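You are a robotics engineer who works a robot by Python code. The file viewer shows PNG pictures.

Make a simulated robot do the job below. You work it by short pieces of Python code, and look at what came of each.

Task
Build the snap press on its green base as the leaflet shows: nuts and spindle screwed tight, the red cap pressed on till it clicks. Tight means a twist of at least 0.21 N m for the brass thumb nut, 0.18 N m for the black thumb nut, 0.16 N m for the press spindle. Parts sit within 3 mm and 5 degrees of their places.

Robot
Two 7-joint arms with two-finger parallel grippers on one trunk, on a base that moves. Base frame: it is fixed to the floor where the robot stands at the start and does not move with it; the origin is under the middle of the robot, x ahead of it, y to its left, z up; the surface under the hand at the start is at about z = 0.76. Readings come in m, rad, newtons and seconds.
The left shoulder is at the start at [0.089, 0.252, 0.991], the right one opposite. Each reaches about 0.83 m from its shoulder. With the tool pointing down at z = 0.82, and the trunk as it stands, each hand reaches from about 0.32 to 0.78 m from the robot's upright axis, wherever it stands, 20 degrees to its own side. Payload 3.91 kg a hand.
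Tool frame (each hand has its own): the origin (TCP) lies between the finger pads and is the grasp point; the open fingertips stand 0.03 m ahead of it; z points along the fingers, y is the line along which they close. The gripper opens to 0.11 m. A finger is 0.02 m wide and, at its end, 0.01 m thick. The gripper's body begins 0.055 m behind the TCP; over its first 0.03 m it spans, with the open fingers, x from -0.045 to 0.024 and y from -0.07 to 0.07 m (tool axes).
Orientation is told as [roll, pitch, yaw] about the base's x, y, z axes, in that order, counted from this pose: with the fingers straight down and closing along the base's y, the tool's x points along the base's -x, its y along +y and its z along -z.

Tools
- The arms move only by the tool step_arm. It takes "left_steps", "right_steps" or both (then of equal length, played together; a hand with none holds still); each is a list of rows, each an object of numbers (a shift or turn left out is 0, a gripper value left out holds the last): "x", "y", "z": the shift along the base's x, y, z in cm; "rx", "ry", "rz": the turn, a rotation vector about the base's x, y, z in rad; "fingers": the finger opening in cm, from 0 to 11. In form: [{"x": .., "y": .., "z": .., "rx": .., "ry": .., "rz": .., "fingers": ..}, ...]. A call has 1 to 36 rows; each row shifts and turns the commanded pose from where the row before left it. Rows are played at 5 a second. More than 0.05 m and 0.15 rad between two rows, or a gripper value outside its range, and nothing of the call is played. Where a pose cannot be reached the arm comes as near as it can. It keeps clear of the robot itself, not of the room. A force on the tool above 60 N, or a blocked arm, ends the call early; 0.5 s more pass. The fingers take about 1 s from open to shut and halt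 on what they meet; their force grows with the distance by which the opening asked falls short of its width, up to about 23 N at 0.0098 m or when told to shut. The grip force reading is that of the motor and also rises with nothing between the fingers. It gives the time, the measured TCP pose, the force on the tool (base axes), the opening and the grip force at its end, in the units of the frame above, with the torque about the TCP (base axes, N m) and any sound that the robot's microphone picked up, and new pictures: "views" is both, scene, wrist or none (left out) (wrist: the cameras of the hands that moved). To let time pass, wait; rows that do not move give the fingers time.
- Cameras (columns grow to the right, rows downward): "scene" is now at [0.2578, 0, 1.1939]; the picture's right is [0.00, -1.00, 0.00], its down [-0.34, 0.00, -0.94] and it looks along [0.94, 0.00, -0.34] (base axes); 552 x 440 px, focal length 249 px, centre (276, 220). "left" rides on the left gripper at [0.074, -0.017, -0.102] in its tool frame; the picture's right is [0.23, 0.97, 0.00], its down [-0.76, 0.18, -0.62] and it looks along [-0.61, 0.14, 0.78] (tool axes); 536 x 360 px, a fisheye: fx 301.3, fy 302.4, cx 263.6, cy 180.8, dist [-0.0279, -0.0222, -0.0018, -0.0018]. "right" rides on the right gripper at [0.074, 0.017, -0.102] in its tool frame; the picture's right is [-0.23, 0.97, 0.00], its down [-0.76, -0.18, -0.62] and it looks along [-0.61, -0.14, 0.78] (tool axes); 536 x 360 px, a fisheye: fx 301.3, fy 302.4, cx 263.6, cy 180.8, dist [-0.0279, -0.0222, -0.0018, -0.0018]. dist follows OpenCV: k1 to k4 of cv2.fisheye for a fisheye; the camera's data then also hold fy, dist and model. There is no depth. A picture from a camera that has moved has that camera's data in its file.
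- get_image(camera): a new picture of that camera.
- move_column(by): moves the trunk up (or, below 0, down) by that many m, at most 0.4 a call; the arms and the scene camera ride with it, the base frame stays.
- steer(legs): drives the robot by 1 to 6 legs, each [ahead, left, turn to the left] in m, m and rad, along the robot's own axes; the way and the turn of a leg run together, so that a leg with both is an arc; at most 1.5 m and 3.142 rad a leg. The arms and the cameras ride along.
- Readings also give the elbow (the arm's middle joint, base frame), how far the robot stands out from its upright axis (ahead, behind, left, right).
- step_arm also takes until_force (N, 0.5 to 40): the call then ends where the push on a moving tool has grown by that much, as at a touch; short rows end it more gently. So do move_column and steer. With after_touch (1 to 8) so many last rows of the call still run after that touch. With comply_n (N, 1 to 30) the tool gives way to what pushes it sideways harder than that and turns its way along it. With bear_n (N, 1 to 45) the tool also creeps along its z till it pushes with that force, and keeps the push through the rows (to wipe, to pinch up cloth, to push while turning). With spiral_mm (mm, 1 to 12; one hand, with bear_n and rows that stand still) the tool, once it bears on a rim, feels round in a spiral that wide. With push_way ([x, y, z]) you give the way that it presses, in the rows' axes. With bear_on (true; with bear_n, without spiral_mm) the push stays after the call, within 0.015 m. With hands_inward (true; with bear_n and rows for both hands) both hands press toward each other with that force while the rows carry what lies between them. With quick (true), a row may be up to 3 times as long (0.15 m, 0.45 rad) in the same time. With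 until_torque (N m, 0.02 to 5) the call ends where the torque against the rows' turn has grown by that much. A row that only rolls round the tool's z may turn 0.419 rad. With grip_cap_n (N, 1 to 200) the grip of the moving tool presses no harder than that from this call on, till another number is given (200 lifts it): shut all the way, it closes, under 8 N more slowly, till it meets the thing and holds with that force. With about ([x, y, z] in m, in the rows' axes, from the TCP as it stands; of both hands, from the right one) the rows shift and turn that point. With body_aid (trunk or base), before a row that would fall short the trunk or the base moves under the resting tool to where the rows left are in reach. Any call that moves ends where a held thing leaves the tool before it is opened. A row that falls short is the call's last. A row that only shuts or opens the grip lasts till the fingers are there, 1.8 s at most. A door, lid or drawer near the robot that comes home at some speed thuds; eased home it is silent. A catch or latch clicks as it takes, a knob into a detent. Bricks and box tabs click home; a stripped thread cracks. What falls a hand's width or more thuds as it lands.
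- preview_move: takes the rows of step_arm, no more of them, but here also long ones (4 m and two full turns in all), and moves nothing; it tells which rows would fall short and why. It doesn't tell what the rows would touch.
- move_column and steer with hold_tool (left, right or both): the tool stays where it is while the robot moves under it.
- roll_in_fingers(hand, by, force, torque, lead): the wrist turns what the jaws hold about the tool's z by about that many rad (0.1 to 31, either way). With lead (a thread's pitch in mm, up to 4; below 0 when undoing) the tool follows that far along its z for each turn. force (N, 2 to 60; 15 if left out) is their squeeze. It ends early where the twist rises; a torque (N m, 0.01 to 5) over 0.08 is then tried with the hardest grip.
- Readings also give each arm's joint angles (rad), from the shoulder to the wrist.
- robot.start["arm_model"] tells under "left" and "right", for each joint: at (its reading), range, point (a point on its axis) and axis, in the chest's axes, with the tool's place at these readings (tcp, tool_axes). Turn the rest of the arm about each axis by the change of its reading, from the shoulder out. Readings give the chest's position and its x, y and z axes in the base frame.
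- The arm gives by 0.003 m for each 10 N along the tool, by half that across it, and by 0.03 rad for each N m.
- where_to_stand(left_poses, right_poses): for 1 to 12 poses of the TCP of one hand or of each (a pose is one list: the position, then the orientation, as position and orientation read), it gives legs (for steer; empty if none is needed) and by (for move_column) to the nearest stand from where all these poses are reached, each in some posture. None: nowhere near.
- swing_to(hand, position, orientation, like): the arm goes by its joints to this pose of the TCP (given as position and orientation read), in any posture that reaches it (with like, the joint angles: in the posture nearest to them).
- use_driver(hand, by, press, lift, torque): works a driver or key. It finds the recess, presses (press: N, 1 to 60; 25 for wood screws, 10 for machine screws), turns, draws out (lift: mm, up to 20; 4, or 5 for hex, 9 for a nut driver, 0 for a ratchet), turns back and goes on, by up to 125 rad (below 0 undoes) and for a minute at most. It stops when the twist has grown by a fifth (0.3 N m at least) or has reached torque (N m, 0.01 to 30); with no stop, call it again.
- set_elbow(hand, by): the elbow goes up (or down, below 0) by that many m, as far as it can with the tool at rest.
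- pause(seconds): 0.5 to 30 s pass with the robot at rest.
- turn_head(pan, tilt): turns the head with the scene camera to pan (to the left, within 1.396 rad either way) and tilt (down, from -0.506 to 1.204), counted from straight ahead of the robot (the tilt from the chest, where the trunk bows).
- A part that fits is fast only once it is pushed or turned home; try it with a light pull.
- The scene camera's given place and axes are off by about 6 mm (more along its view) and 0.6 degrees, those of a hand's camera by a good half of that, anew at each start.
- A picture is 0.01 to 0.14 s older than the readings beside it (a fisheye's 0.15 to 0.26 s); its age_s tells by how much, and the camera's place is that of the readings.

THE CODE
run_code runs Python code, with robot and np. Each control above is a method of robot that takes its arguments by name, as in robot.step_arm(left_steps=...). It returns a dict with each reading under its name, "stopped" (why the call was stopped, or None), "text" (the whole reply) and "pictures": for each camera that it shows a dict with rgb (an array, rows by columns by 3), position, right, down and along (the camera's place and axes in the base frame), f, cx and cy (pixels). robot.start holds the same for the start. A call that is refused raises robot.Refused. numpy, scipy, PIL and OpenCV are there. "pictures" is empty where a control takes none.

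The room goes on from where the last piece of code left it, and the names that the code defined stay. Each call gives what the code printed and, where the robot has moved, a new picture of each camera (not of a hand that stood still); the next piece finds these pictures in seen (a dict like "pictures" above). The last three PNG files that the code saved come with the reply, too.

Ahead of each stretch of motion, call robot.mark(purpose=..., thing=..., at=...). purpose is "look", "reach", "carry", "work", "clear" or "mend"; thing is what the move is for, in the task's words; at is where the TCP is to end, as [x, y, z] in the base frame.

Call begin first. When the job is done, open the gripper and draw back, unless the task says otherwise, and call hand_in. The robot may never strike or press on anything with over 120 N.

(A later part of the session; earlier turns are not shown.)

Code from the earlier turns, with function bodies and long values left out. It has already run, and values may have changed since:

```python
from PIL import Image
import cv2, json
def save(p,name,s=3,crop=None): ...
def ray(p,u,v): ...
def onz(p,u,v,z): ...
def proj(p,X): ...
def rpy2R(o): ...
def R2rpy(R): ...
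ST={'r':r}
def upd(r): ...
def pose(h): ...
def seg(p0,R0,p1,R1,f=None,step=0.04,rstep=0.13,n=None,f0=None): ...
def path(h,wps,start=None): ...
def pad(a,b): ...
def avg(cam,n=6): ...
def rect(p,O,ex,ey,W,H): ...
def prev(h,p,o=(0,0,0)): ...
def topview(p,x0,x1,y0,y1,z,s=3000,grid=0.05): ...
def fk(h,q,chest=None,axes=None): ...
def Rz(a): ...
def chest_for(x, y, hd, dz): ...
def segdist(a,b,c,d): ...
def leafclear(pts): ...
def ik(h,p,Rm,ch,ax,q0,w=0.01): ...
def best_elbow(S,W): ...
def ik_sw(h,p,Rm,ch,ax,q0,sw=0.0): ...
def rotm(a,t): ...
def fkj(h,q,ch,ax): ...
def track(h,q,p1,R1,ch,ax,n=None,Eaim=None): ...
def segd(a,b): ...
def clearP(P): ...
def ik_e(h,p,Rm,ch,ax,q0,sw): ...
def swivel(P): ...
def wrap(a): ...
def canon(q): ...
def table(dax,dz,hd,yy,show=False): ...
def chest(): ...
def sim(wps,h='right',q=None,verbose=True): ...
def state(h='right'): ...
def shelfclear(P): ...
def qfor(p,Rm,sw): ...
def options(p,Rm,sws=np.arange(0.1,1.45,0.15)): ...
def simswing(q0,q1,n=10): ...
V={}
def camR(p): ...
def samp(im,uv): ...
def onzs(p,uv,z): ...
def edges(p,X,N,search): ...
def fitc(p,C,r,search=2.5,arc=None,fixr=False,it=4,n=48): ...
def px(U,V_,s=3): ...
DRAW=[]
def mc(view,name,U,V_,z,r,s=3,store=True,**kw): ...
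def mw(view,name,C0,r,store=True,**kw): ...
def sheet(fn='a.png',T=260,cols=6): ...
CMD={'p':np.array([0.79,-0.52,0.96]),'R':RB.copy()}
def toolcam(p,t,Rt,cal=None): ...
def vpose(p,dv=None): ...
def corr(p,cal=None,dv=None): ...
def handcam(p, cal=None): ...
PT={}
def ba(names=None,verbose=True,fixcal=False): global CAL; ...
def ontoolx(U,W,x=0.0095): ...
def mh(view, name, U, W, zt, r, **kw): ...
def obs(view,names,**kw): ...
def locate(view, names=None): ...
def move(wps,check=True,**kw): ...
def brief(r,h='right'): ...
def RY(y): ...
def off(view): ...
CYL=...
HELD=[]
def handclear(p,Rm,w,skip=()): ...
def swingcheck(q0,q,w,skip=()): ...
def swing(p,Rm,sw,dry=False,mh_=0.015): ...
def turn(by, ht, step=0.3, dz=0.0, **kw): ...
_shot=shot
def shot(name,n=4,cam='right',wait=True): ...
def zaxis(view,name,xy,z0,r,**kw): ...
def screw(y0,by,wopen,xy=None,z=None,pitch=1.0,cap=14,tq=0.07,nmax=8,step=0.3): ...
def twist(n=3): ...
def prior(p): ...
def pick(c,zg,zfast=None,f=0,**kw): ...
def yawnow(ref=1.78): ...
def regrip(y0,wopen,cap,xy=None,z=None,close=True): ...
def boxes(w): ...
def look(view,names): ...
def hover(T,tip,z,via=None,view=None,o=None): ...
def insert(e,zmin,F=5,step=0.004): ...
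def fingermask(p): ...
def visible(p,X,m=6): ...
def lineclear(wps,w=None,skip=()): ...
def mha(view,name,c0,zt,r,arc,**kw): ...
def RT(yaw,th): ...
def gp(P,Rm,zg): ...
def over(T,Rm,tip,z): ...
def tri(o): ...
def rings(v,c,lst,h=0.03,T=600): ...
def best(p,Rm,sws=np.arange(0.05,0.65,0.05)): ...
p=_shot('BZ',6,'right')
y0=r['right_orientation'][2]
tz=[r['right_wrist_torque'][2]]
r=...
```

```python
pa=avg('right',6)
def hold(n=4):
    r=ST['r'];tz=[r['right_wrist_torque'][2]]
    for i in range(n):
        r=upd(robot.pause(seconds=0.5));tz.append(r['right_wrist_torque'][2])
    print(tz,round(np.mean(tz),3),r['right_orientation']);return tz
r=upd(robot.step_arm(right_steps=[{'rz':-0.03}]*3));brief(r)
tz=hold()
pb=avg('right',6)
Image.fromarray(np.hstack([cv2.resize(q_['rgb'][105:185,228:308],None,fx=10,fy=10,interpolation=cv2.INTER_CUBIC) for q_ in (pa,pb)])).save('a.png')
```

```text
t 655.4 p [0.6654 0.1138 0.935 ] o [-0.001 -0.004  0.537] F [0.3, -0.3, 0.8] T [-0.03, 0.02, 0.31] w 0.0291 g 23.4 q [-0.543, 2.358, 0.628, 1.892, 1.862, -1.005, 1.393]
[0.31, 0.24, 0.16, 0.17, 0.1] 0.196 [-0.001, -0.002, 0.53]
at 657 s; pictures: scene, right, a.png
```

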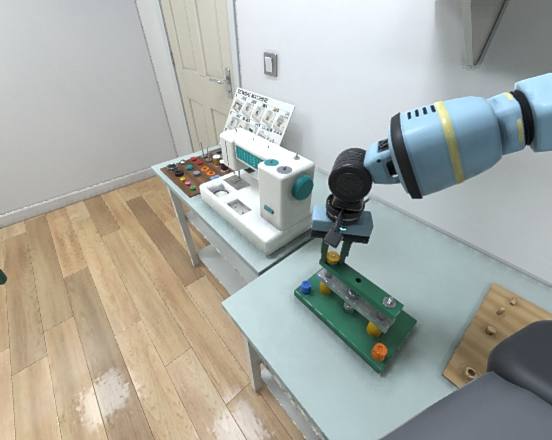

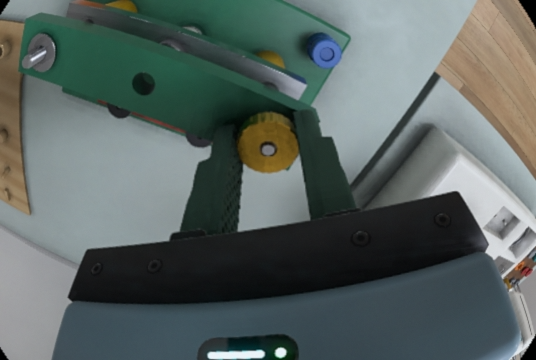

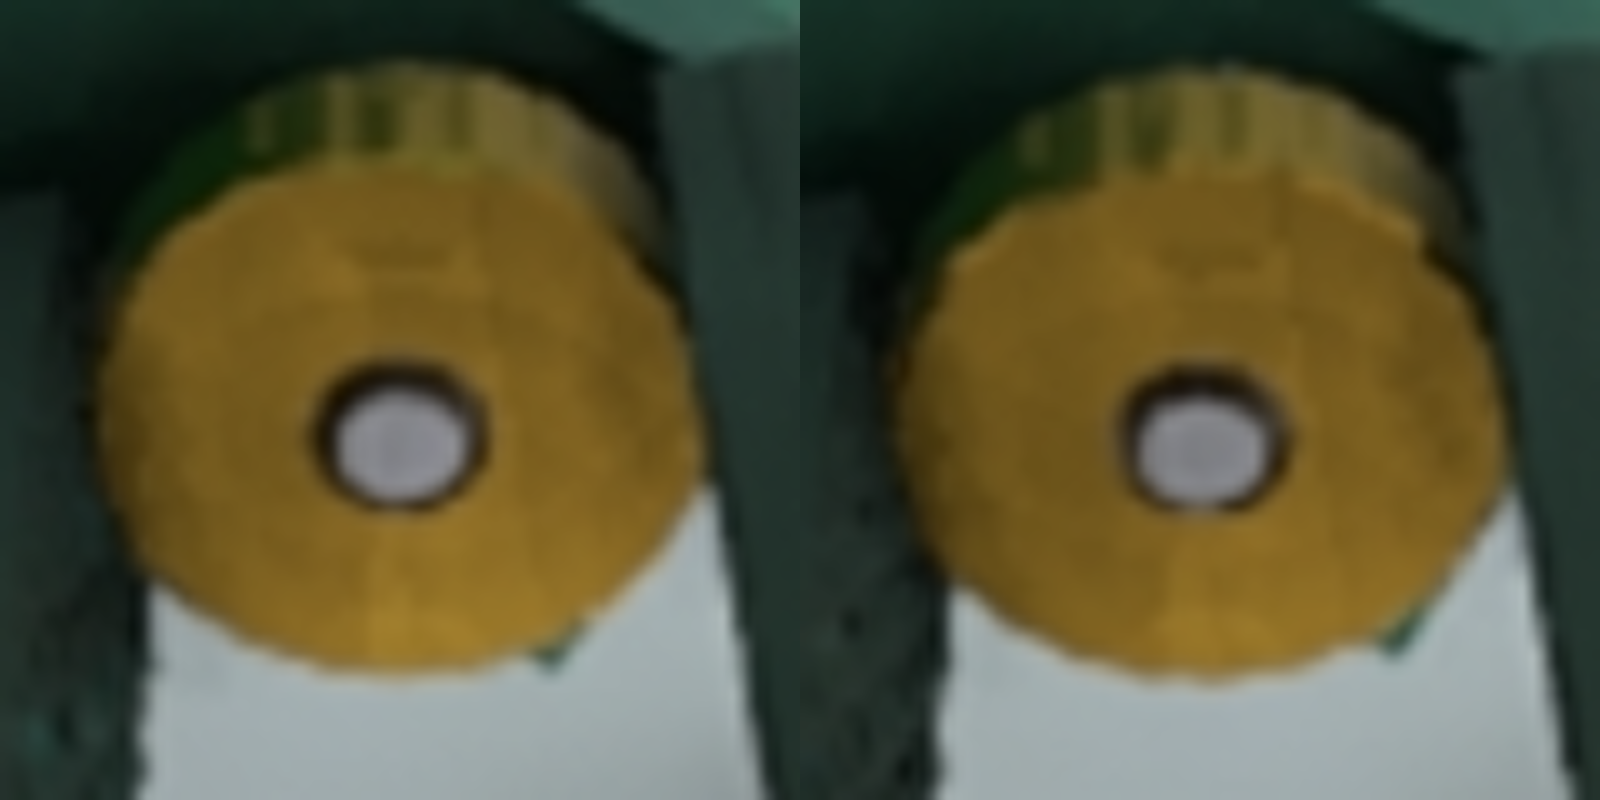

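```python
CMD['p']=np.array([0.6653,0.1131,0.935]);CMD['R']=RY(0.53)
robot.mark(purpose='clear',thing='brass thumb nut',at=[0.6653,0.1131,0.98])
HELD.clear();CYL.pop('brass2');CYL['nutL']=(0.6652,0.1131,0.015,0.917)
r=move([dict(f=4.4),dict(p=[0.6653,0.1131,0.98],step=0.025)])
c=PT['brass2'];print(c)
robot.mark(purpose='reach',thing='brass thumb nut',at=[float(c[0]),float(c[1]),0.7995])
for yw in (1.43,1.0):
    options([c[0],c[1],0.86],RY(yw),[0.3,0.4,0.5]);options([c[0],c[1],0.80],RY(yw),[0.3,0.4]);print(handclear(np.array([c[0],c[1],0.7995]),RY(yw),0.044))
swing([c[0],c[1],0.86],RY(1.43),0.42,dry=True)
```

```text
t 658.8 p [0.6641 0.1134 0.9797] o [-0.001 -0.002  0.53 ] F [-0.4, 0.5, -0.3] T [0.01, 0.02, -0.01] w 0.0439 g 0.1 q [-0.45, 2.339, 0.651, 1.897, 1.932, -1.096, 1.365]
   leaf 0.184 shelf 0.169 sw 0.98
[ 0.7487 -0.5505  0.7793]
 sw 0.30 [ 1.15  2.34 -2.12  1.75  2.48 -0.48 -1.68] margin 0.23 j2 leaf 0.192 shelf 0.233
 sw 0.40 [ 1.24  2.38 -2.12  1.75  2.32 -0.54 -1.56] margin 0.19 j2 leaf 0.187 shelf 0.244
 sw 0.50 [ 1.33  2.42 -2.11  1.75  2.18 -0.6  -1.47] margin 0.15 j2 leaf 0.180 shelf 0.256
 sw 0.30 [ 1.32  2.23 -2.28  1.67  2.39 -0.41 -1.61] margin 0.29 j3 leaf 0.171 shelf 0.243
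 sw 0.40 [ 1.41  2.27 -2.27  1.67  2.22 -0.47 -1.49] margin 0.29 j2 leaf 0.163 shelf 0.259
(0.0566, 'wheel/finger')
 sw 0.30 [ 1.15  2.34 -2.12  1.75  2.48 -0.48 -1.25] margin 0.23 j2 leaf 0.192 shelf 0.233
 sw 0.40 [ 1.24  2.38 -2.12  1.75  2.32 -0.54 -1.13] margin 0.19 j2 leaf 0.187 shelf 0.244
 sw 0.50 [ 1.33  2.42 -2.11  1.75  2.18 -0.6  -1.04] margin 0.15 j2 leaf 0.180 shelf 0.256
 sw 0.30 [ 1.32  2.23 -2.28  1.67  2.39 -0.41 -1.18] margin 0.29 j3 leaf 0.171 shelf 0.243
 sw 0.40 [ 1.41  2.27 -2.27  1.67  2.22 -0.47 -1.06] margin 0.29 j2 leaf 0.163 shelf 0.259
(0.0442, 'wheel/finger')
swing leaf 0.184 sink 0.000 (0.0302, 'nutL/finger') [ 1.26  2.39 -2.12  1.75  2.29 -0.55 -1.54]
at 659 s; pictures: scene, right
```

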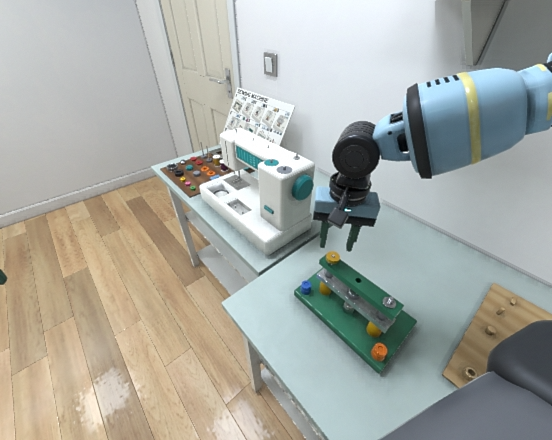

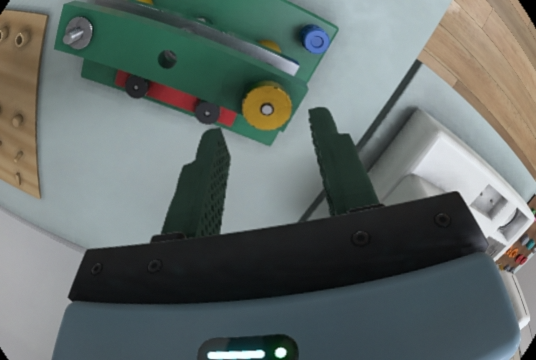

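```python
r=swing([c[0],c[1],0.86],RY(1.2),0.42)
DRAW.clear()
t,Rt=look('CA',['brass2','wheel'])
save(V['CA'],'a.png',3);sheet('b.png')
```

```text
swing leaf 0.184 sink 0.000 (0.0302, 'nutL/finger') [ 1.26  2.39 -2.12  1.75  2.29 -0.55 -1.31]
t 664.5 p [ 0.7489 -0.5504  0.8605] o [ 0.002 -0.001  1.198] F [0.5, 0.4, 0.1] T [-0.01, 0.01, 0.02] w 0.0439 g 0.0 q [1.295, 2.396, -2.114, 1.747, 2.218, -0.578, -1.258]
   leaf 0.185 shelf 0.249 sw 0.46
CA cam-tcp - cmd [ 0.6 -0.5 -0.1] read - cmd [ 0.2 -0.   0.7] rot [-1.5  2.9 -3. ] [-0.2  2.2 -4. ]
CA  brass2   [ 0.7488 -0.5499  0.7793] r 0.0042 e 0.05
CA true [ 0.7488 -0.551   0.8599] true-cmd [ 0.1  -0.57 -0.05] rot [-1.   2.6 -3.5] res [-0.  -0.1]
at 665 s; pictures: scene, right, a.png, b.png
```

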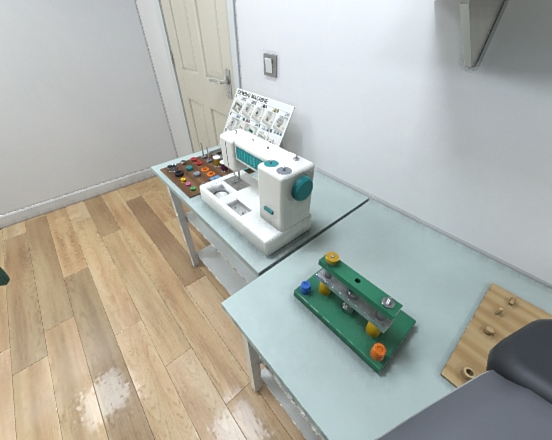

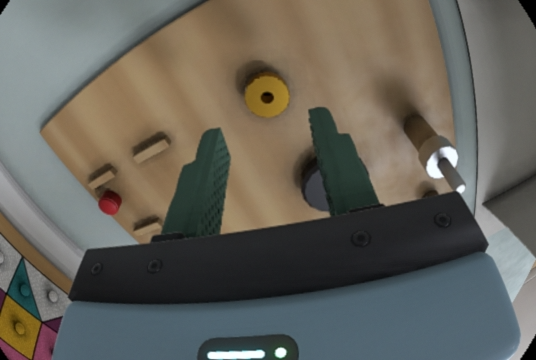

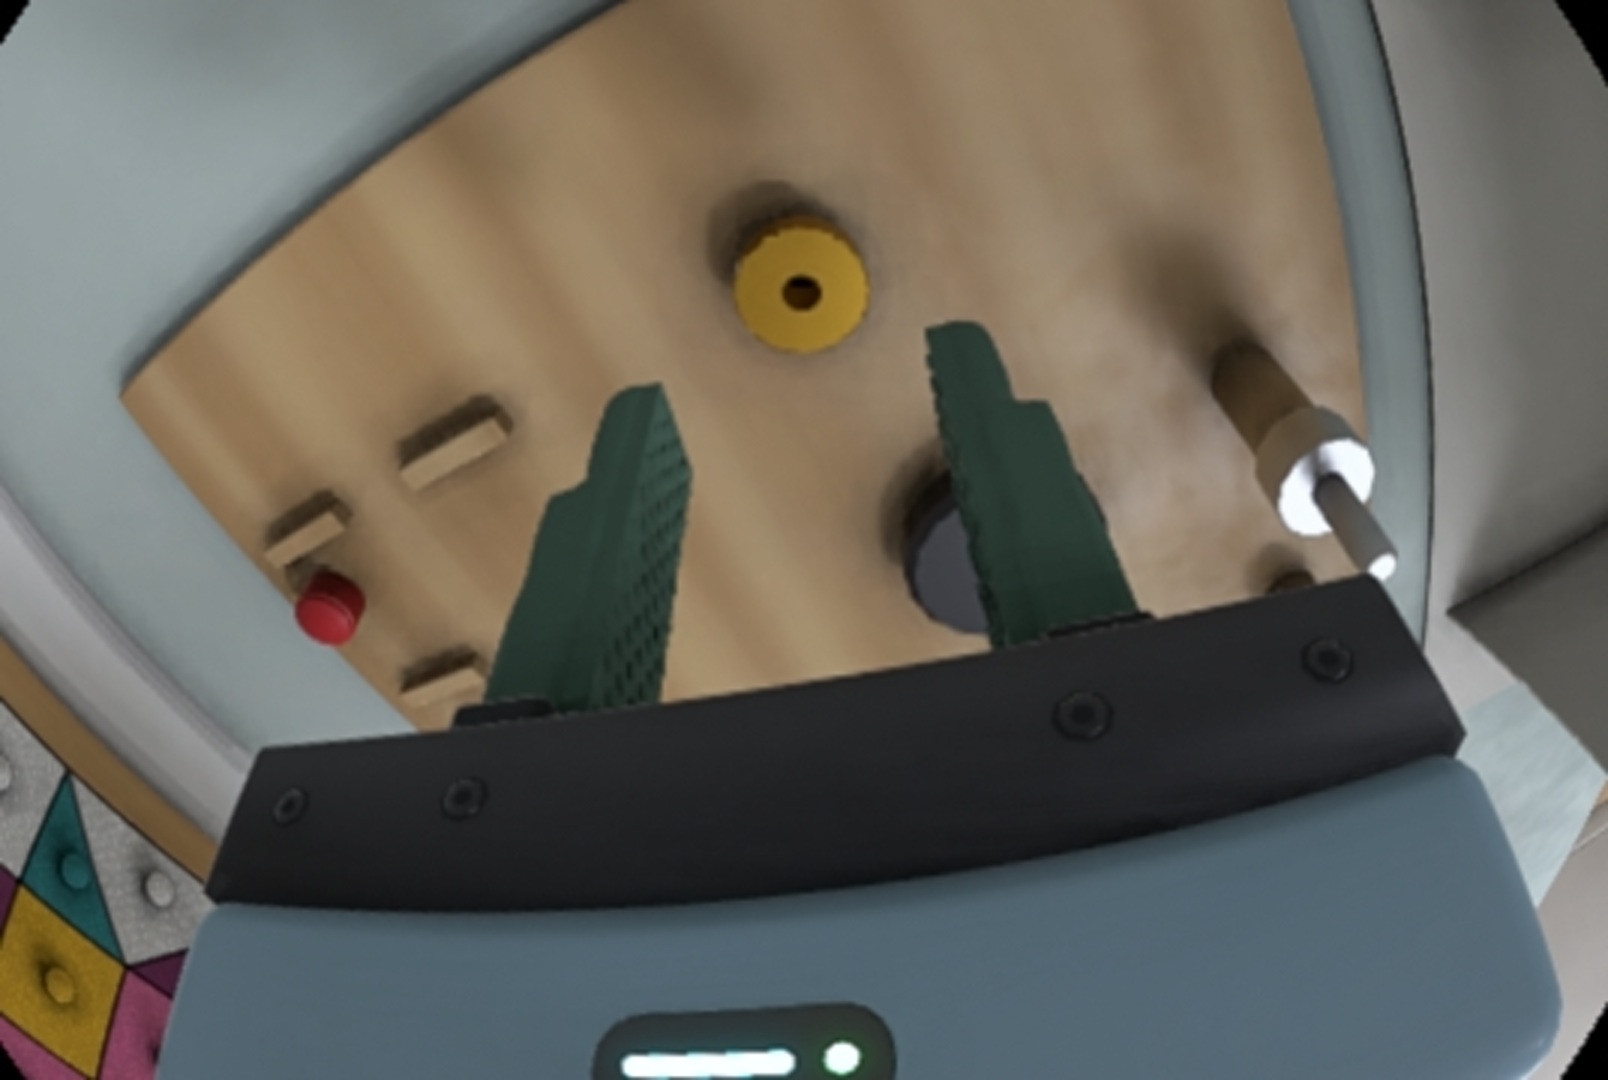

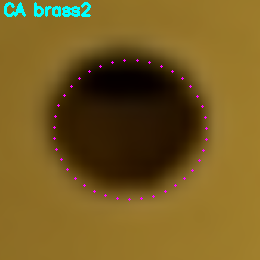

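```python
c=PT['brass2']-off('CA')
r=pick(c,0.7997,zfast=0.82)
x,y,z=CMD['p'];zn=z-PT['brass2'][2]
T=PT['postR']
robot.mark(purpose='carry',thing='brass thumb nut',at=[float(T[0]),float(T[1]),0.942])
assert 0.027<r['right_width']<0.035
r=move([dict(p=[x,y,z+0.01],step=0.006),dict(p=[x+0.035,y+0.02,0.89],step=0.03)])
HELD.append(('nut',(-0.016,-0.016,0.02),(0.016,0.016,0.034)))
options([T[0],T[1],0.99],RY(3.7),[0.9,1.02])
r=swing([T[0],T[1],0.99],RY(3.7),1.02)
p=shot('CB');DRAW.clear()
mw('CB','wR',PT['wR'],0.0118,search=2)
if visible(corr(p),PT['yokemid']): mw('CB','yokemid',PT['yokemid'],0.0064,search=2)
if visible(corr(p),PT['postL']): mw('CB','postL',PT['postL'],0.003,search=1.5)
t,Rt=locate('CB')
Cn=mha('CB','nut',(0,0),zn,0.0042,None);Co=mha('CB','nuto',(0,0),zn,0.0145,None)
print(t+Rt@Cn-T)
sheet('b.png');save(p,'a.png',3)
```

```text
t 665.8 p [ 0.7464 -0.5503  0.8192] o [0.004 0.001 1.196] F [-0.1, 0.2, -0.8] T [0.0, -0.01, 0.02] w 0.0439 g 0.1 q [1.372, 2.314, -2.218, 1.698, 2.196, -0.51, -1.239]
   leaf 0.171 shelf 0.255 sw 0.43
t 667.1 p [ 0.7482 -0.5504  0.799 ] o [0.002 0.001 1.196] F [-0.8, -0.1, 0.5] T [0.03, 0.01, 0.01] w 0.0439 g 0.1 q [1.408, 2.267, -2.278, 1.667, 2.213, -0.469, -1.25]
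   leaf 0.164 shelf 0.257 sw 0.40
t 667.9 p [ 0.7478 -0.5499  0.7991] o [0.002 0.001 1.196] F [0.3, -1.3, 0.3] T [0.02, -0.03, 0.0] w 0.0287 g 23.1 q [1.405, 2.267, -2.278, 1.67, 2.211, -0.464, -1.244]
   leaf 0.164 shelf 0.257 sw 0.39
t 669.4 p [ 0.7835 -0.5293  0.8911] o [0.002 0.001 1.196] F [-1.4, -0.6, -0.5] T [0.02, 0.0, 0.0] w 0.0287 g 22.8 q [1.22, 2.386, -1.967, 1.731, 2.246, -0.665, -1.208]
   leaf 0.195 shelf 0.226 sw 0.51
 sw 0.90 [ 0.1   2.22  0.1   2.35  1.88 -0.96 -1.77] margin 0.17 j4 leaf 0.192 shelf 0.155
 sw 1.02 [ 0.08  2.12  0.17  2.35  1.82 -1.07 -1.74] margin 0.17 j4 leaf 0.186 shelf 0.146
swing leaf 0.186 sink 0.000 (0.0325, 'postR/nut') [ 0.08  2.12  0.17  2.35  1.82 -1.07 -1.74]
t 674.0 p [ 0.6471 -0.0257  0.9903] o [-0.007  0.002 -2.582] F [0.1, 0.1, -1.2] T [-0.01, 0.02, -0.01] w 0.0287 g 23.6 q [0.063, 2.094, 0.19, 2.349, 1.801, -1.086, -1.728]
   leaf 0.185 shelf 0.144 sw 1.04
CB cam-tcp - cmd [-0.2 -0.4 -0.7] read - cmd [ 1.  -0.1  0.5] rot [6.1 1.8 1.1] [ 7.   2.  -0.8]
CB  wR       [ 0.6454 -0.0262  0.9033] r 0.0119 e 0.10
CB  yokemid  [0.6557 0.0432 0.9002] r 0.0064 e 0.06
CB  postL    [0.6655 0.1126 0.9179] r 0.0029 e 0.05
CB true [ 0.6463 -0.0256  0.99  ] true-cmd [0.21 0.1  0.01] rot [7.  1.8 0.8] res [-0.2  0.3  0.2 -0.  -0.  -0.3]
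CB nut tool [-0.0007 -0.0002  0.0204] r 0.0043 e 0.08
CB nuto tool [-0.0007 -0.0002  0.0204] r 0.0145 e 0.10
[-0.0005  0.      0.0518]
at 675 s; pictures: scene, right, b.png, a.png
```

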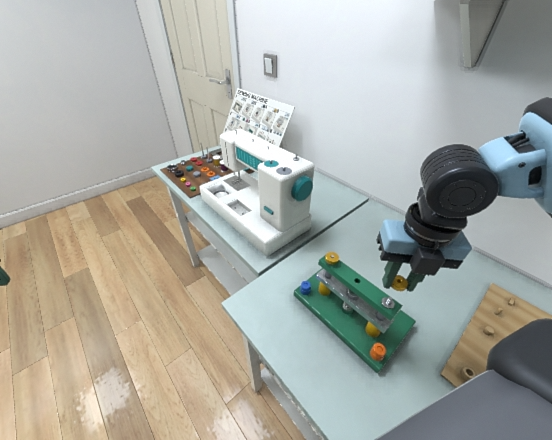

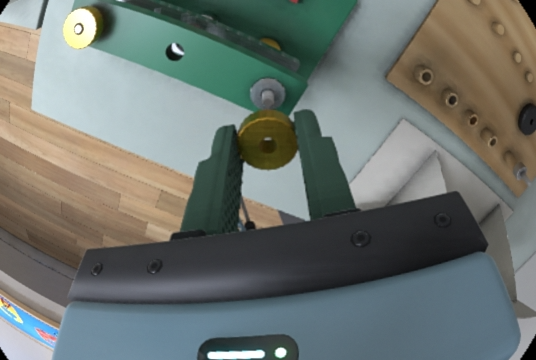

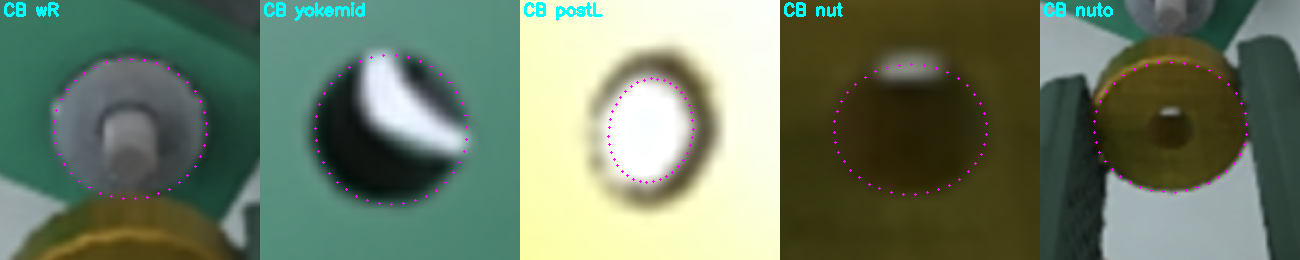

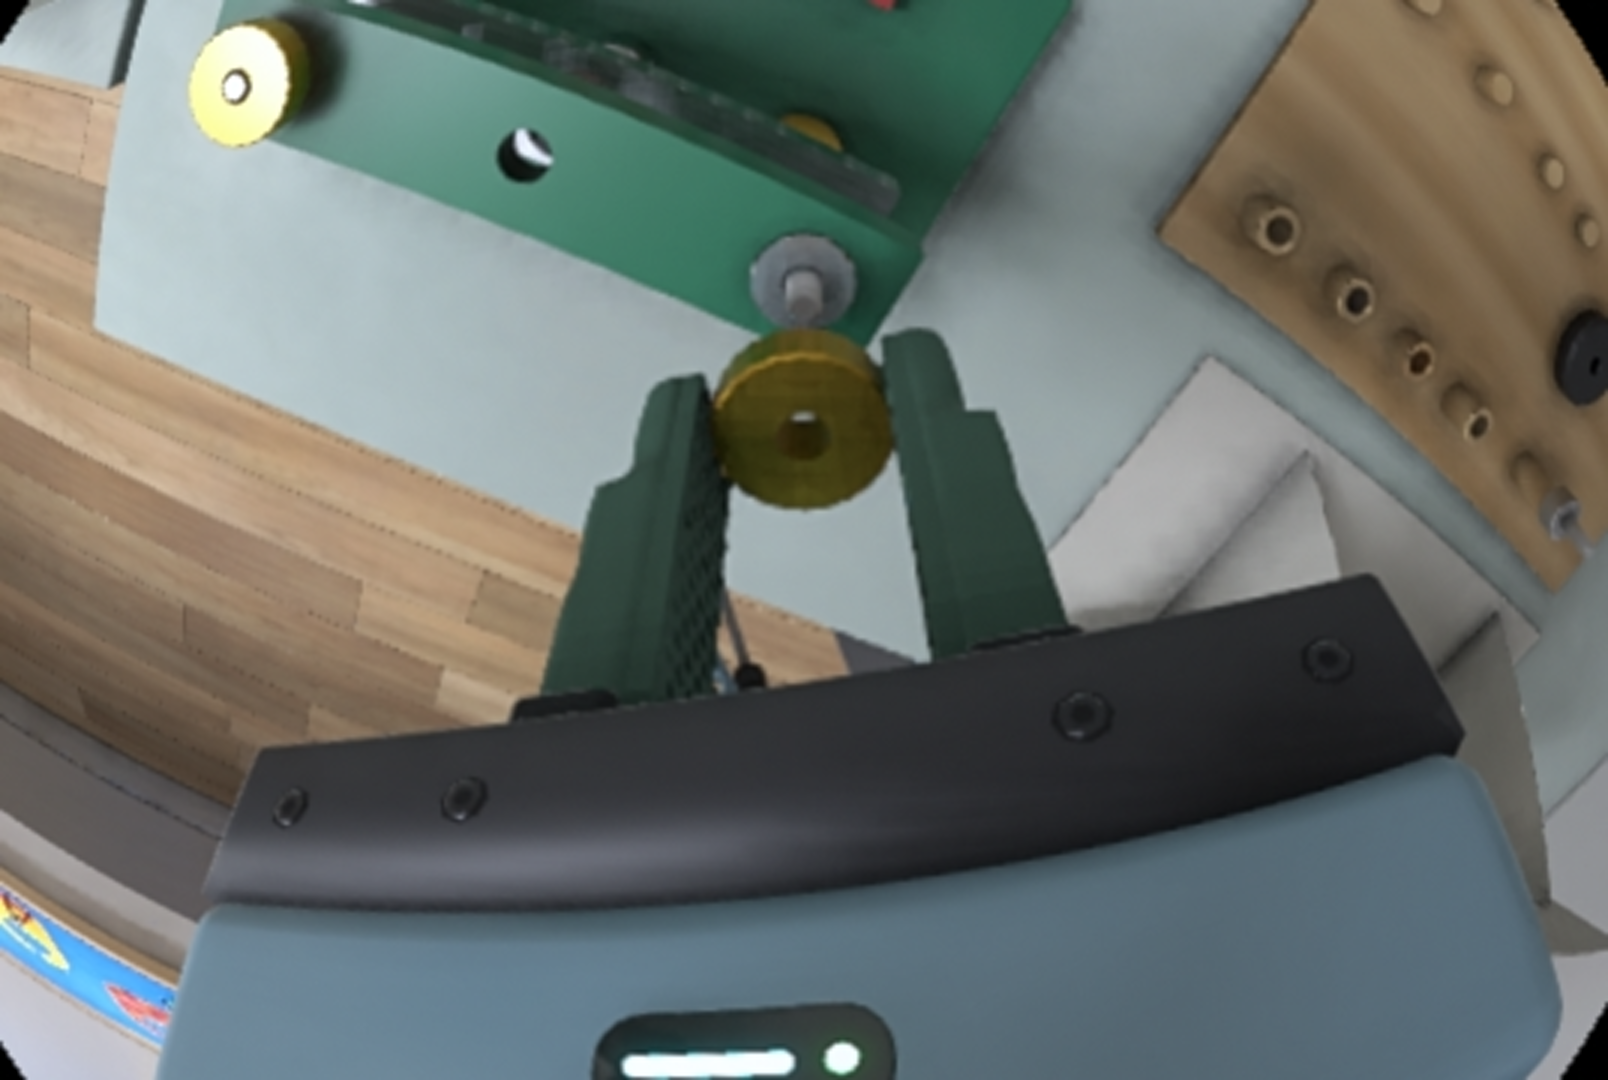

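```python
ht=np.array([-0.0007,-0.0002])
e=t+Rt@np.array([*ht,0.033])-PT['postR'];print(e)
x,y=CMD['p'][:2]-e[:2]
r=move([dict(p=[x,y,0.957],step=0.016),dict(p=[x,y,0.933],step=0.003)],until_force=4)
```

```text
[-0.0005  0.0001  0.0392]
t 677.2 p [ 0.6477 -0.0258  0.9505] o [-0.005  0.002 -2.584] F [-0.8, -0.2, -0.4] T [-0.01, 0.02, 0.0] w 0.0287 g 22.6 q [-0.072, 2.1, 0.183, 2.346, 1.681, -0.993, -1.67] stopped in row 7 (right hand): the force on the tool changed by as much as was asked; the commanded pose now lies on the row's line, as far along as the tool got
   leaf 0.183 shelf 0.144 sw 0.99
at 677 s; pictures: scene, right
```

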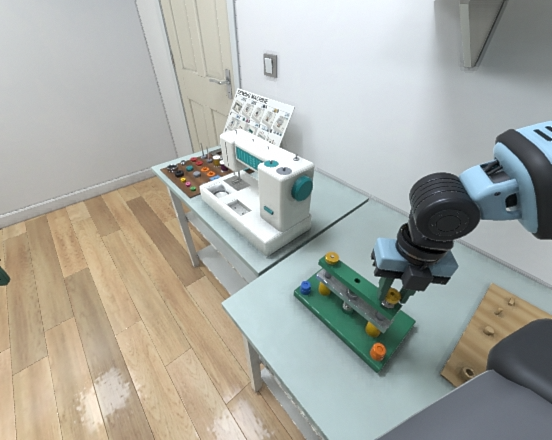

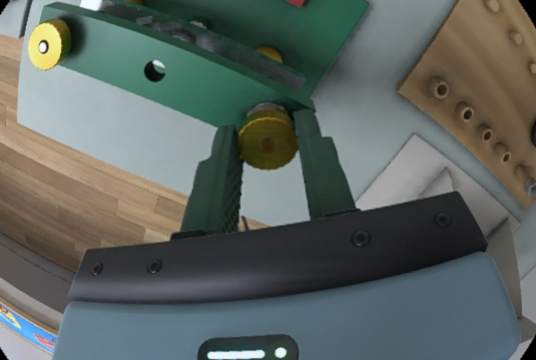

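```python
p=_shot('CC',6,'right');DRAW.clear()
mw('CC','yokemid',PT['yokemid'],0.0064,search=2)
mw('CC','postL',PT['postL'],0.003,search=1.5)
t,Rt=locate('CC')
Cn=mha('CC','nut',(0,0),zn,0.0042,None);Co=mha('CC','nuto',(0,0),zn,0.0145,None)
print(t+Rt@np.array([Co[0],Co[1],0.033])-PT['postR'])
sheet('b.png');save(p,'a.png',10,crop=(220,90,320,190))
Image.fromarray(np.hstack([rings('CB',PT['postR'],[(0.9178,0.003),(0.9168,0.004),(0.9033,0.004)],h=0.014),rings('CC',PT['postR'],[(0.9178,0.003),(0.9033,0.012)],h=0.022)])).save('c.png')
```

```text
CC cam-tcp - cmd [ 0.4 -0.2 -1. ] read - cmd [ 1.1 -0.   0. ] rot [ 6.3  0.4 -0.1] [ 5.3  1.  -0.8]
CC  yokemid  [0.6559 0.0434 0.9002] r 0.0065 e 0.08
CC  postL    [0.6655 0.1132 0.9179] r 0.0029 e 0.03
CC true [ 0.6467 -0.0259  0.9502] true-cmd [ 0.09 -0.11 -0.27] rot [ 5.8  0.7 -0.2] res [ 0.1  0.2 -0.  -0.1]
CC nut tool [-0.0005 -0.      0.0204] r 0.0044 e 0.09
CC nuto tool [ 0.0001 -0.0001  0.0204] r 0.0151 e 0.08
[ 0.0006  0.0001 -0.0006]
at 677 s; pictures: b.png, a.png, c.png
```

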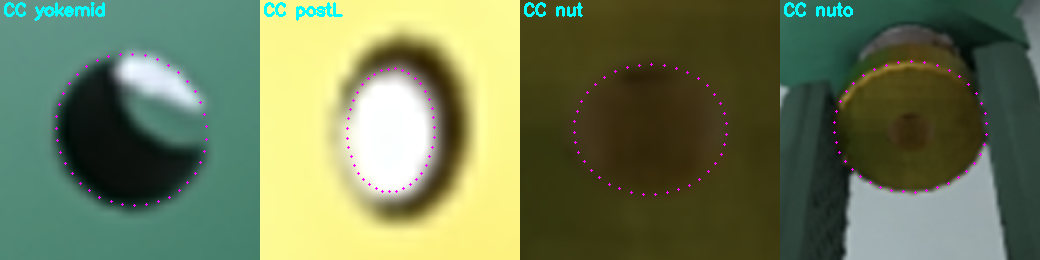

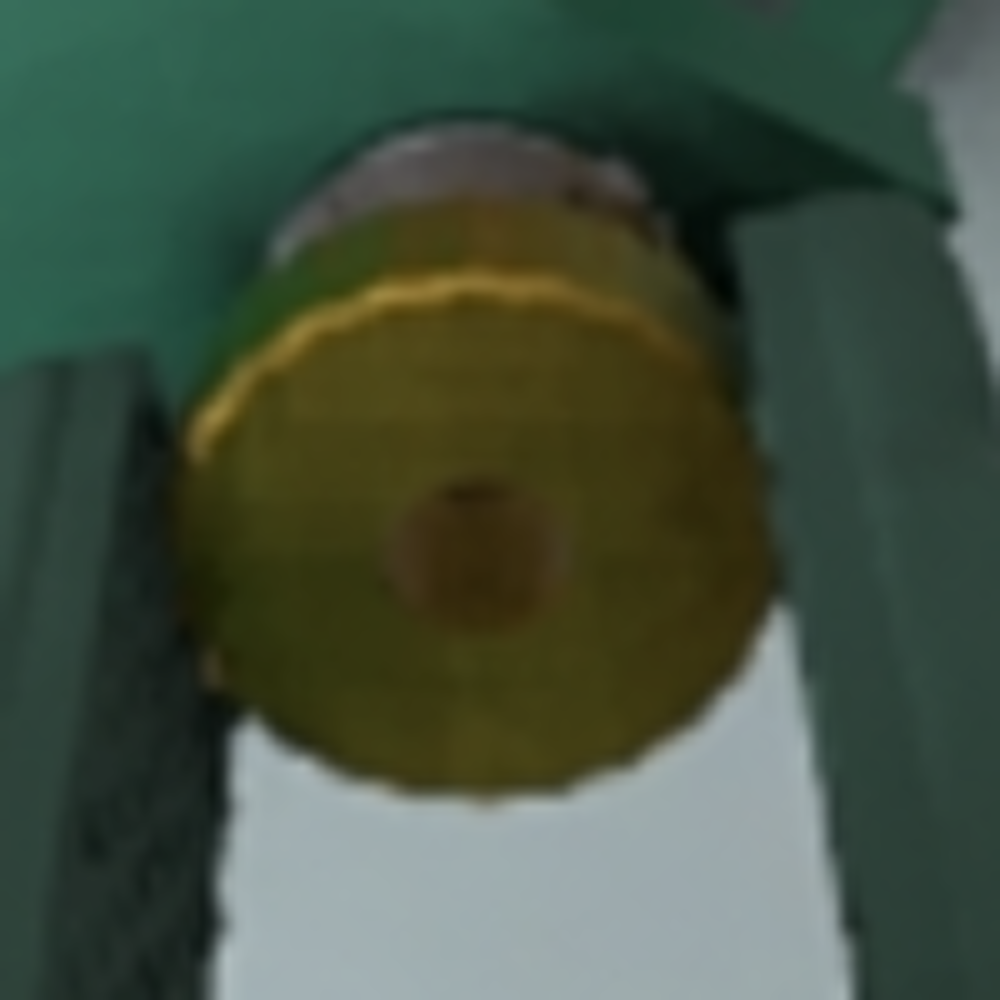

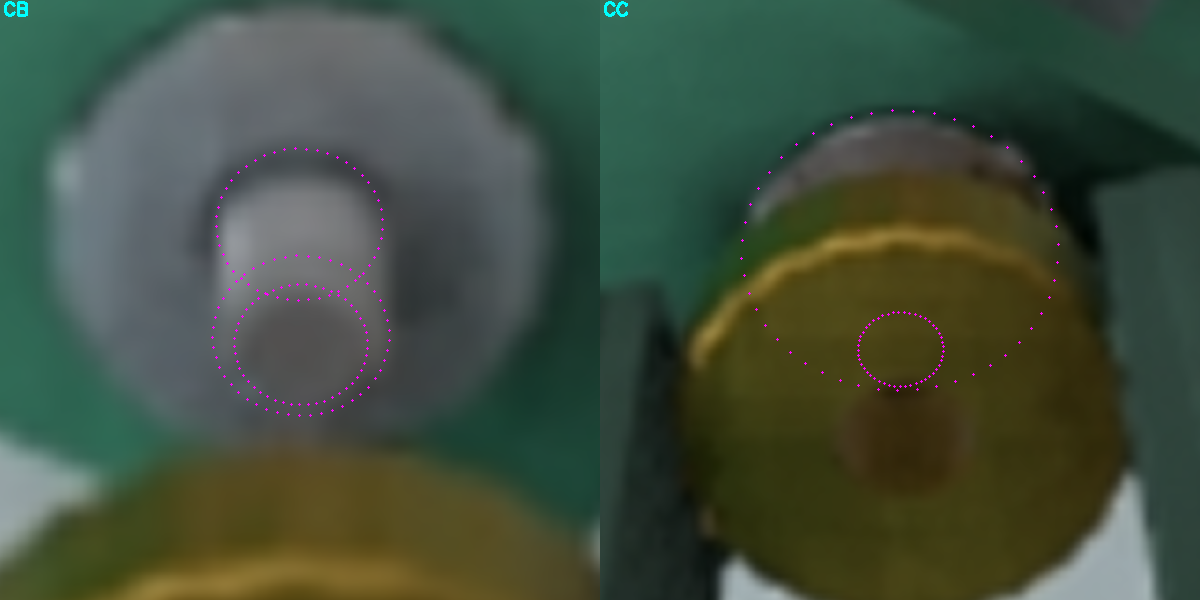

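```python
robot.mark(purpose='work',thing='brass thumb nut',at=[float(PT['postR'][0]),float(PT['postR'][1]),0.936])
ht=np.array([-0.0004,-0.0001])
d=-0.0003*CMD['R'][:,0]
r=move([dict(p=CMD['p']+d),dict(p=CMD['p']+d,n=1)],bear_n=5) if False else None
rows=[{'x':float(100*d[0]),'y':float(100*d[1])}]+[{'rz':-0.15}]*8
ab=CMD['R']@np.array([ht[0],ht[1],0]);axp=CMD['p']+ab+d
r=upd(robot.step_arm(right_steps=rows,about=[float(v) for v in ab],bear_n=5,until_torque=0.15));brief(r);state()
CMD['R']=RY(r['right_orientation'][2]) if r['stopped'] else RY(3.7-1.2)
CMD['p']=axp-CMD['R']@np.array([ht[0],ht[1],0]);CMD['p'][2]=r['right_position'][2];print(axp,CMD['p'])
```

```text
t 679.4 p [ 0.6458 -0.0259  0.9424] o [-0.003 -0.004  2.497] F [-1.0, 1.1, 4.4] T [-0.12, 0.02, 0.05] w 0.0284 g 22.9 q [-0.093, 2.143, 0.154, 2.344, 1.667, -0.929, -0.452]
   leaf 0.186 shelf 0.145 sw 0.94
[ 0.646  -0.0261  0.9505] [ 0.6463 -0.0264  0.9424]
at 679 s; pictures: scene, right
```

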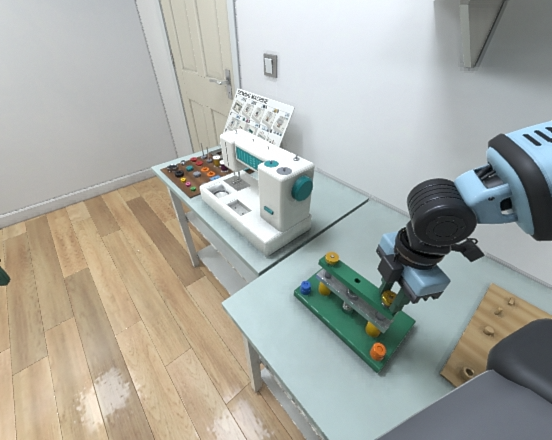

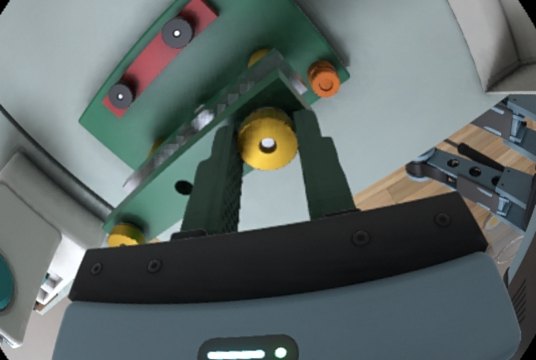

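```python
r=turn(2.6,ht,step=0.26,bear_n=4,until_torque=0.15)
assert not r['stopped']
CMD['p'][2]=r['right_position'][2]-0.0012
regrip(3.9,3.8,14,xy=[0.6461,-0.0259],z=0.9405);state()
tot=3.8
for i in range(4):
    r=turn(4.0,[0,0],step=0.31,dz=-0.001*4.0/6.283,until_torque=0.09);tot+=4
    if r['stopped']: break
    if i<3: regrip(3.9,3.8,14)
state();print(tot)
```

```text
t 681.9 p [ 0.6461 -0.0259  0.9419] o [ 0.    -0.004 -0.104] F [0.7, 0.2, 3.4] T [0.01, 0.0, 0.03] w 0.0283 g 22.6 q [-0.075, 2.269, 0.077, 2.342, 1.726, -0.803, 2.129]
t 686.3 p [ 0.6469 -0.0261  0.9383] o [ 0.001 -0.001 -2.382] F [0.4, 0.0, 0.6] T [-0.02, 0.01, 0.03] w 0.0294 g 12.7 q [-0.141, 2.077, 0.223, 2.337, 1.635, -1.004, -1.847]
   leaf 0.181 shelf 0.145 sw 1.01
t 689.3 p [ 0.6459 -0.0263  0.9379] o [ 0.     0.006 -0.101] F [-2.8, -0.7, -0.1] T [0.02, 0.01, 0.02] w 0.0294 g 12.8 q [-0.087, 2.26, 0.08, 2.339, 1.723, -0.801, 2.124]
t 693.1 p [ 0.6463 -0.025   0.9398] o [ 0.004 -0.002 -2.383] F [-0.1, 1.3, -0.6] T [0.0, 0.0, -0.03] w 0.029 g 12.9 q [-0.129, 2.08, 0.222, 2.342, 1.639, -1.007, -1.845]
t 696.7 p [ 0.646  -0.0257  0.9374] o [-0.002  0.005 -0.099] F [-0.3, 0.4, -2.9] T [0.04, 0.0, -0.03] w 0.0289 g 13.0 q [-0.08, 2.255, 0.082, 2.34, 1.724, -0.81, 2.121]
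t 701.0 p [ 0.647  -0.0249  0.9408] o [-0.004  0.002 -2.383] F [0.1, 0.6, 3.4] T [0.01, 0.02, -0.01] w 0.0289 g 13.4 q [-0.127, 2.063, 0.225, 2.34, 1.637, -1.016, -1.852]
t 704.0 p [ 0.6457 -0.0252  0.9395] o [ 0.001  0.001 -0.1  ] F [0.8, -0.4, 3.7] T [-0.02, 0.01, 0.02] w 0.0288 g 12.8 q [-0.087, 2.241, 0.094, 2.342, 1.707, -0.826, 2.136]
t 707.8 p [ 0.6459 -0.0254  0.9383] o [-0.001 -0.002 -2.379] F [-0.2, -0.2, -0.4] T [-0.05, 0.03, 0.01] w 0.0295 g 13.0 q [-0.141, 2.066, 0.229, 2.339, 1.632, -1.014, -1.85]
t 711.3 p [ 0.6468 -0.0263  0.9374] o [ 0.001  0.    -0.099] F [-1.4, 0.2, -3.2] T [0.01, 0.01, -0.01] w 0.0295 g 12.8 q [-0.089, 2.231, 0.101, 2.344, 1.696, -0.838, 2.14]
   leaf 0.190 shelf 0.150 sw 0.84
19.8
at 711 s; pictures: scene, right
```

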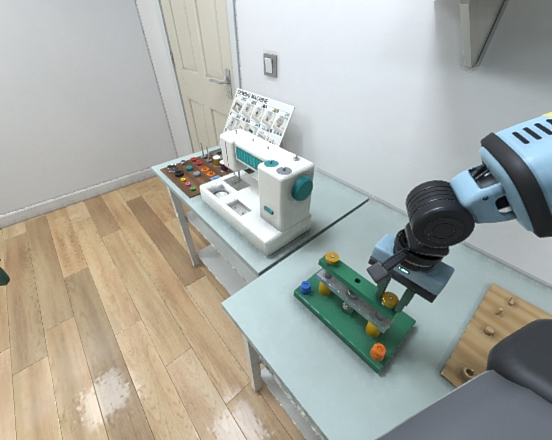

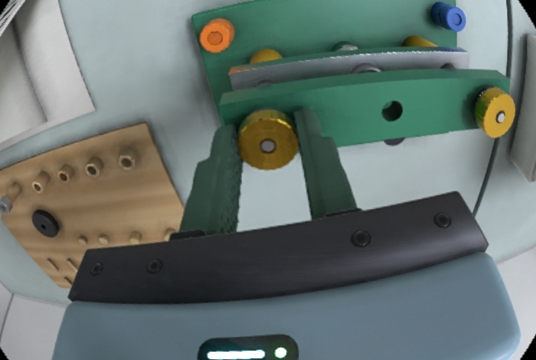

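```python
for i in range(4):
    regrip(3.9,3.8,14)
    r=turn(4.0,[0,0],step=0.28,dz=-0.001*4.0/6.283,until_torque=0.10)
    if r['stopped']:
        tot+=wrap(3.9-r['right_orientation'][2]-2)+2;break
    tot+=4
state();print(tot)
p=shot('CD');p['free']=False;DRAW.clear()
mw('CD','postR',PT['postR'],0.003,search=2);locate('CD');zaxis('CD','nuttop',PT['postR'][:2],0.9166,0.0145);save(p,'a.png',10,crop=(220,100,320,190))
```

```text
t 714.9 p [ 0.647  -0.0255  0.9395] o [ 0.003  0.    -2.38 ] F [0.1, 0.3, -0.3] T [-0.03, 0.01, 0.02] w 0.0291 g 13.1 q [-0.141, 2.061, 0.237, 2.34, 1.632, -1.025, -1.847]
t 718.3 p [ 0.6459 -0.0252  0.9394] o [ 0.001  0.001 -0.099] F [-0.6, -0.6, 1.0] T [-0.02, -0.01, 0.01] w 0.0286 g 12.2 q [-0.087, 2.229, 0.099, 2.342, 1.702, -0.836, 2.135]
t 722.6 p [ 0.6455 -0.0259  0.9397] o [ 0.002 -0.001 -2.379] F [0.8, 0.0, 3.2] T [-0.04, 0.01, 0.03] w 0.0291 g 13.4 q [-0.141, 2.063, 0.237, 2.34, 1.632, -1.025, -1.848]
t 724.9 p [ 0.6457 -0.0261  0.9393] o [ 0.002 -0.002  1.815] F [0.6, 0.2, -0.3] T [-0.03, -0.05, -0.04] w 0.0286 g 12.3 q [-0.103, 2.124, 0.173, 2.342, 1.662, -0.953, 0.23] stopped in row 10 (right hand): the torque grew by the amount asked; the commanded pose is now the measured one
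   leaf 0.184 shelf 0.145 sw 0.96
25.885
CD cam-tcp - cmd [ 0.7  0.8 -1.1] read - cmd [-0.4 -0.2  0. ] rot [0.7 0.2 1.4] [1.5 2.4 0. ]
CD  postR    [ 0.6461 -0.0257  0.9178] r 0.0030 e 0.05
CD true [ 0.6462 -0.0256  0.9387] true-cmd [ 0.1   0.29 -0.57] rot [1.1 1.3 0.7] res [ 0. -0.]
CD nuttop z 0.9170 side 0.03 mm r 0.0146 e 0.12
at 725 s; pictures: scene, right, a.png
```

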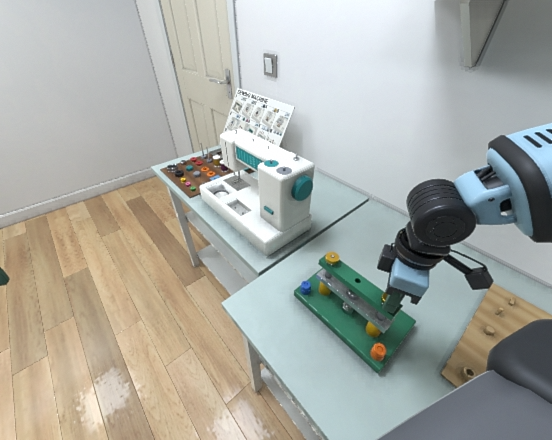

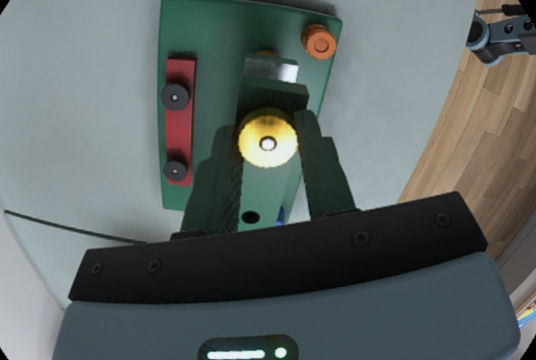

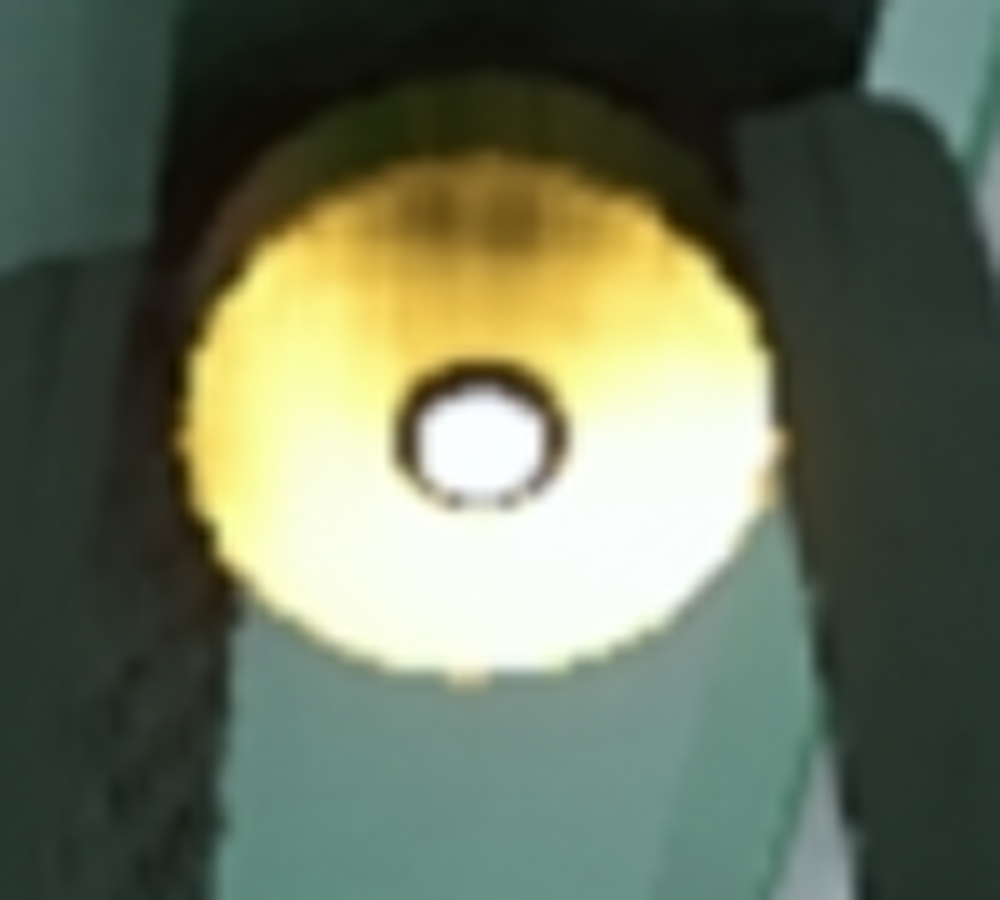

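```python
r=upd(robot.roll_in_fingers(hand='right',by=1.8,force=23,torque=0.28,lead=1.0));brief(r);state()
CMD['p']=np.array([0.6461,-0.0259,r['right_position'][2]]);CMD['R']=RY(r['right_orientation'][2])
```

```text
t 735.3 p [ 0.6456 -0.0262  0.9392] o [0.003 0.    1.612] F [0.7, -0.7, -0.7] T [-0.01, 0.0, -0.01] w 0.0444 g 0.1 q [-0.101, 2.129, 0.169, 2.344, 1.663, -0.948, 0.435] fingers rolled: 0.017 strokes: 2 stopped: the twist at the wrist rose to the torque asked for
   leaf 0.184 shelf 0.145 sw 0.95
at 735 s; pictures: scene, right
```

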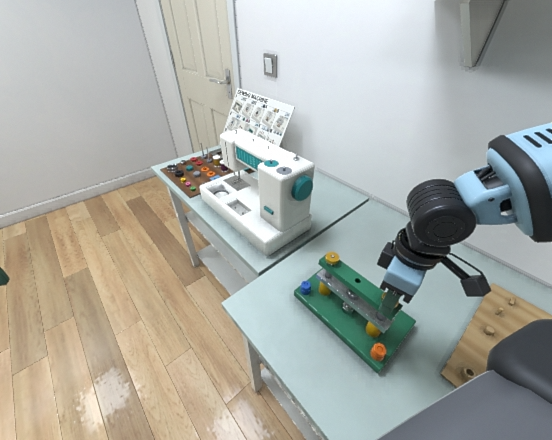

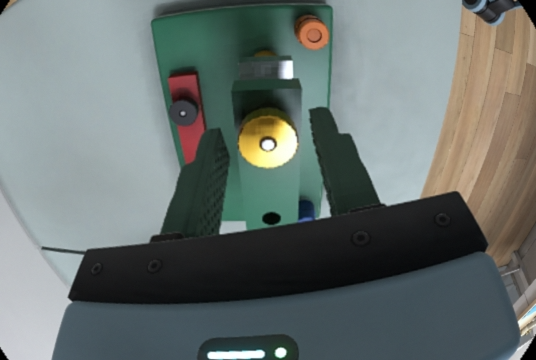

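```python
r=upd(robot.step_arm(right_steps=[{'z':-0.2,'fingers':3.6},{'fingers':0}],grip_cap_n=200));brief(r)
pa=avg('right',6) if False else None
tz=[]
for i in range(3):
    r=upd(robot.step_arm(right_steps=[{'rz':-0.035}]*3));tz.append(r['right_wrist_torque'][2]);brief(r)
    if i==1: pa=avg('right',6)
pb=avg('right',6)
print(tz)
Image.fromarray(np.hstack([cv2.resize(q_['rgb'][103:183,228:308],None,fx=10,fy=10,interpolation=cv2.INTER_CUBIC) for q_ in (pa,pb)])).save('a.png')
```

```text
t 736.0 p [ 0.6463 -0.0259  0.9371] o [0.003 0.    1.612] F [0.1, -0.5, -1.0] T [-0.06, -0.01, 0.0] w 0.0285 g 22.9 q [-0.106, 2.129, 0.169, 2.342, 1.658, -0.944, 0.438]
t 737.0 p [ 0.6463 -0.0256  0.9371] o [-0.002  0.     1.517] F [0.2, -0.4, 0.4] T [0.03, -0.03, 0.42] w 0.0286 g 22.9 q [-0.106, 2.133, 0.168, 2.344, 1.656, -0.941, 0.532]
t 737.8 p [ 0.6463 -0.0255  0.937 ] o [ 0.    -0.002  1.41 ] F [0.1, 1.0, 0.3] T [-0.04, 0.03, 0.31] w 0.0291 g 22.8 q [-0.106, 2.136, 0.164, 2.344, 1.658, -0.935, 0.641]
t 738.7 p [ 0.6463 -0.0255  0.937 ] o [ 0.001 -0.003  1.303] F [0.8, -0.1, 0.1] T [0.0, -0.01, 0.27] w 0.0295 g 22.6 q [-0.105, 2.142, 0.162, 2.344, 1.658, -0.932, 0.749]
[0.42, 0.31, 0.27]
at 739 s; pictures: scene, right, a.png
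```

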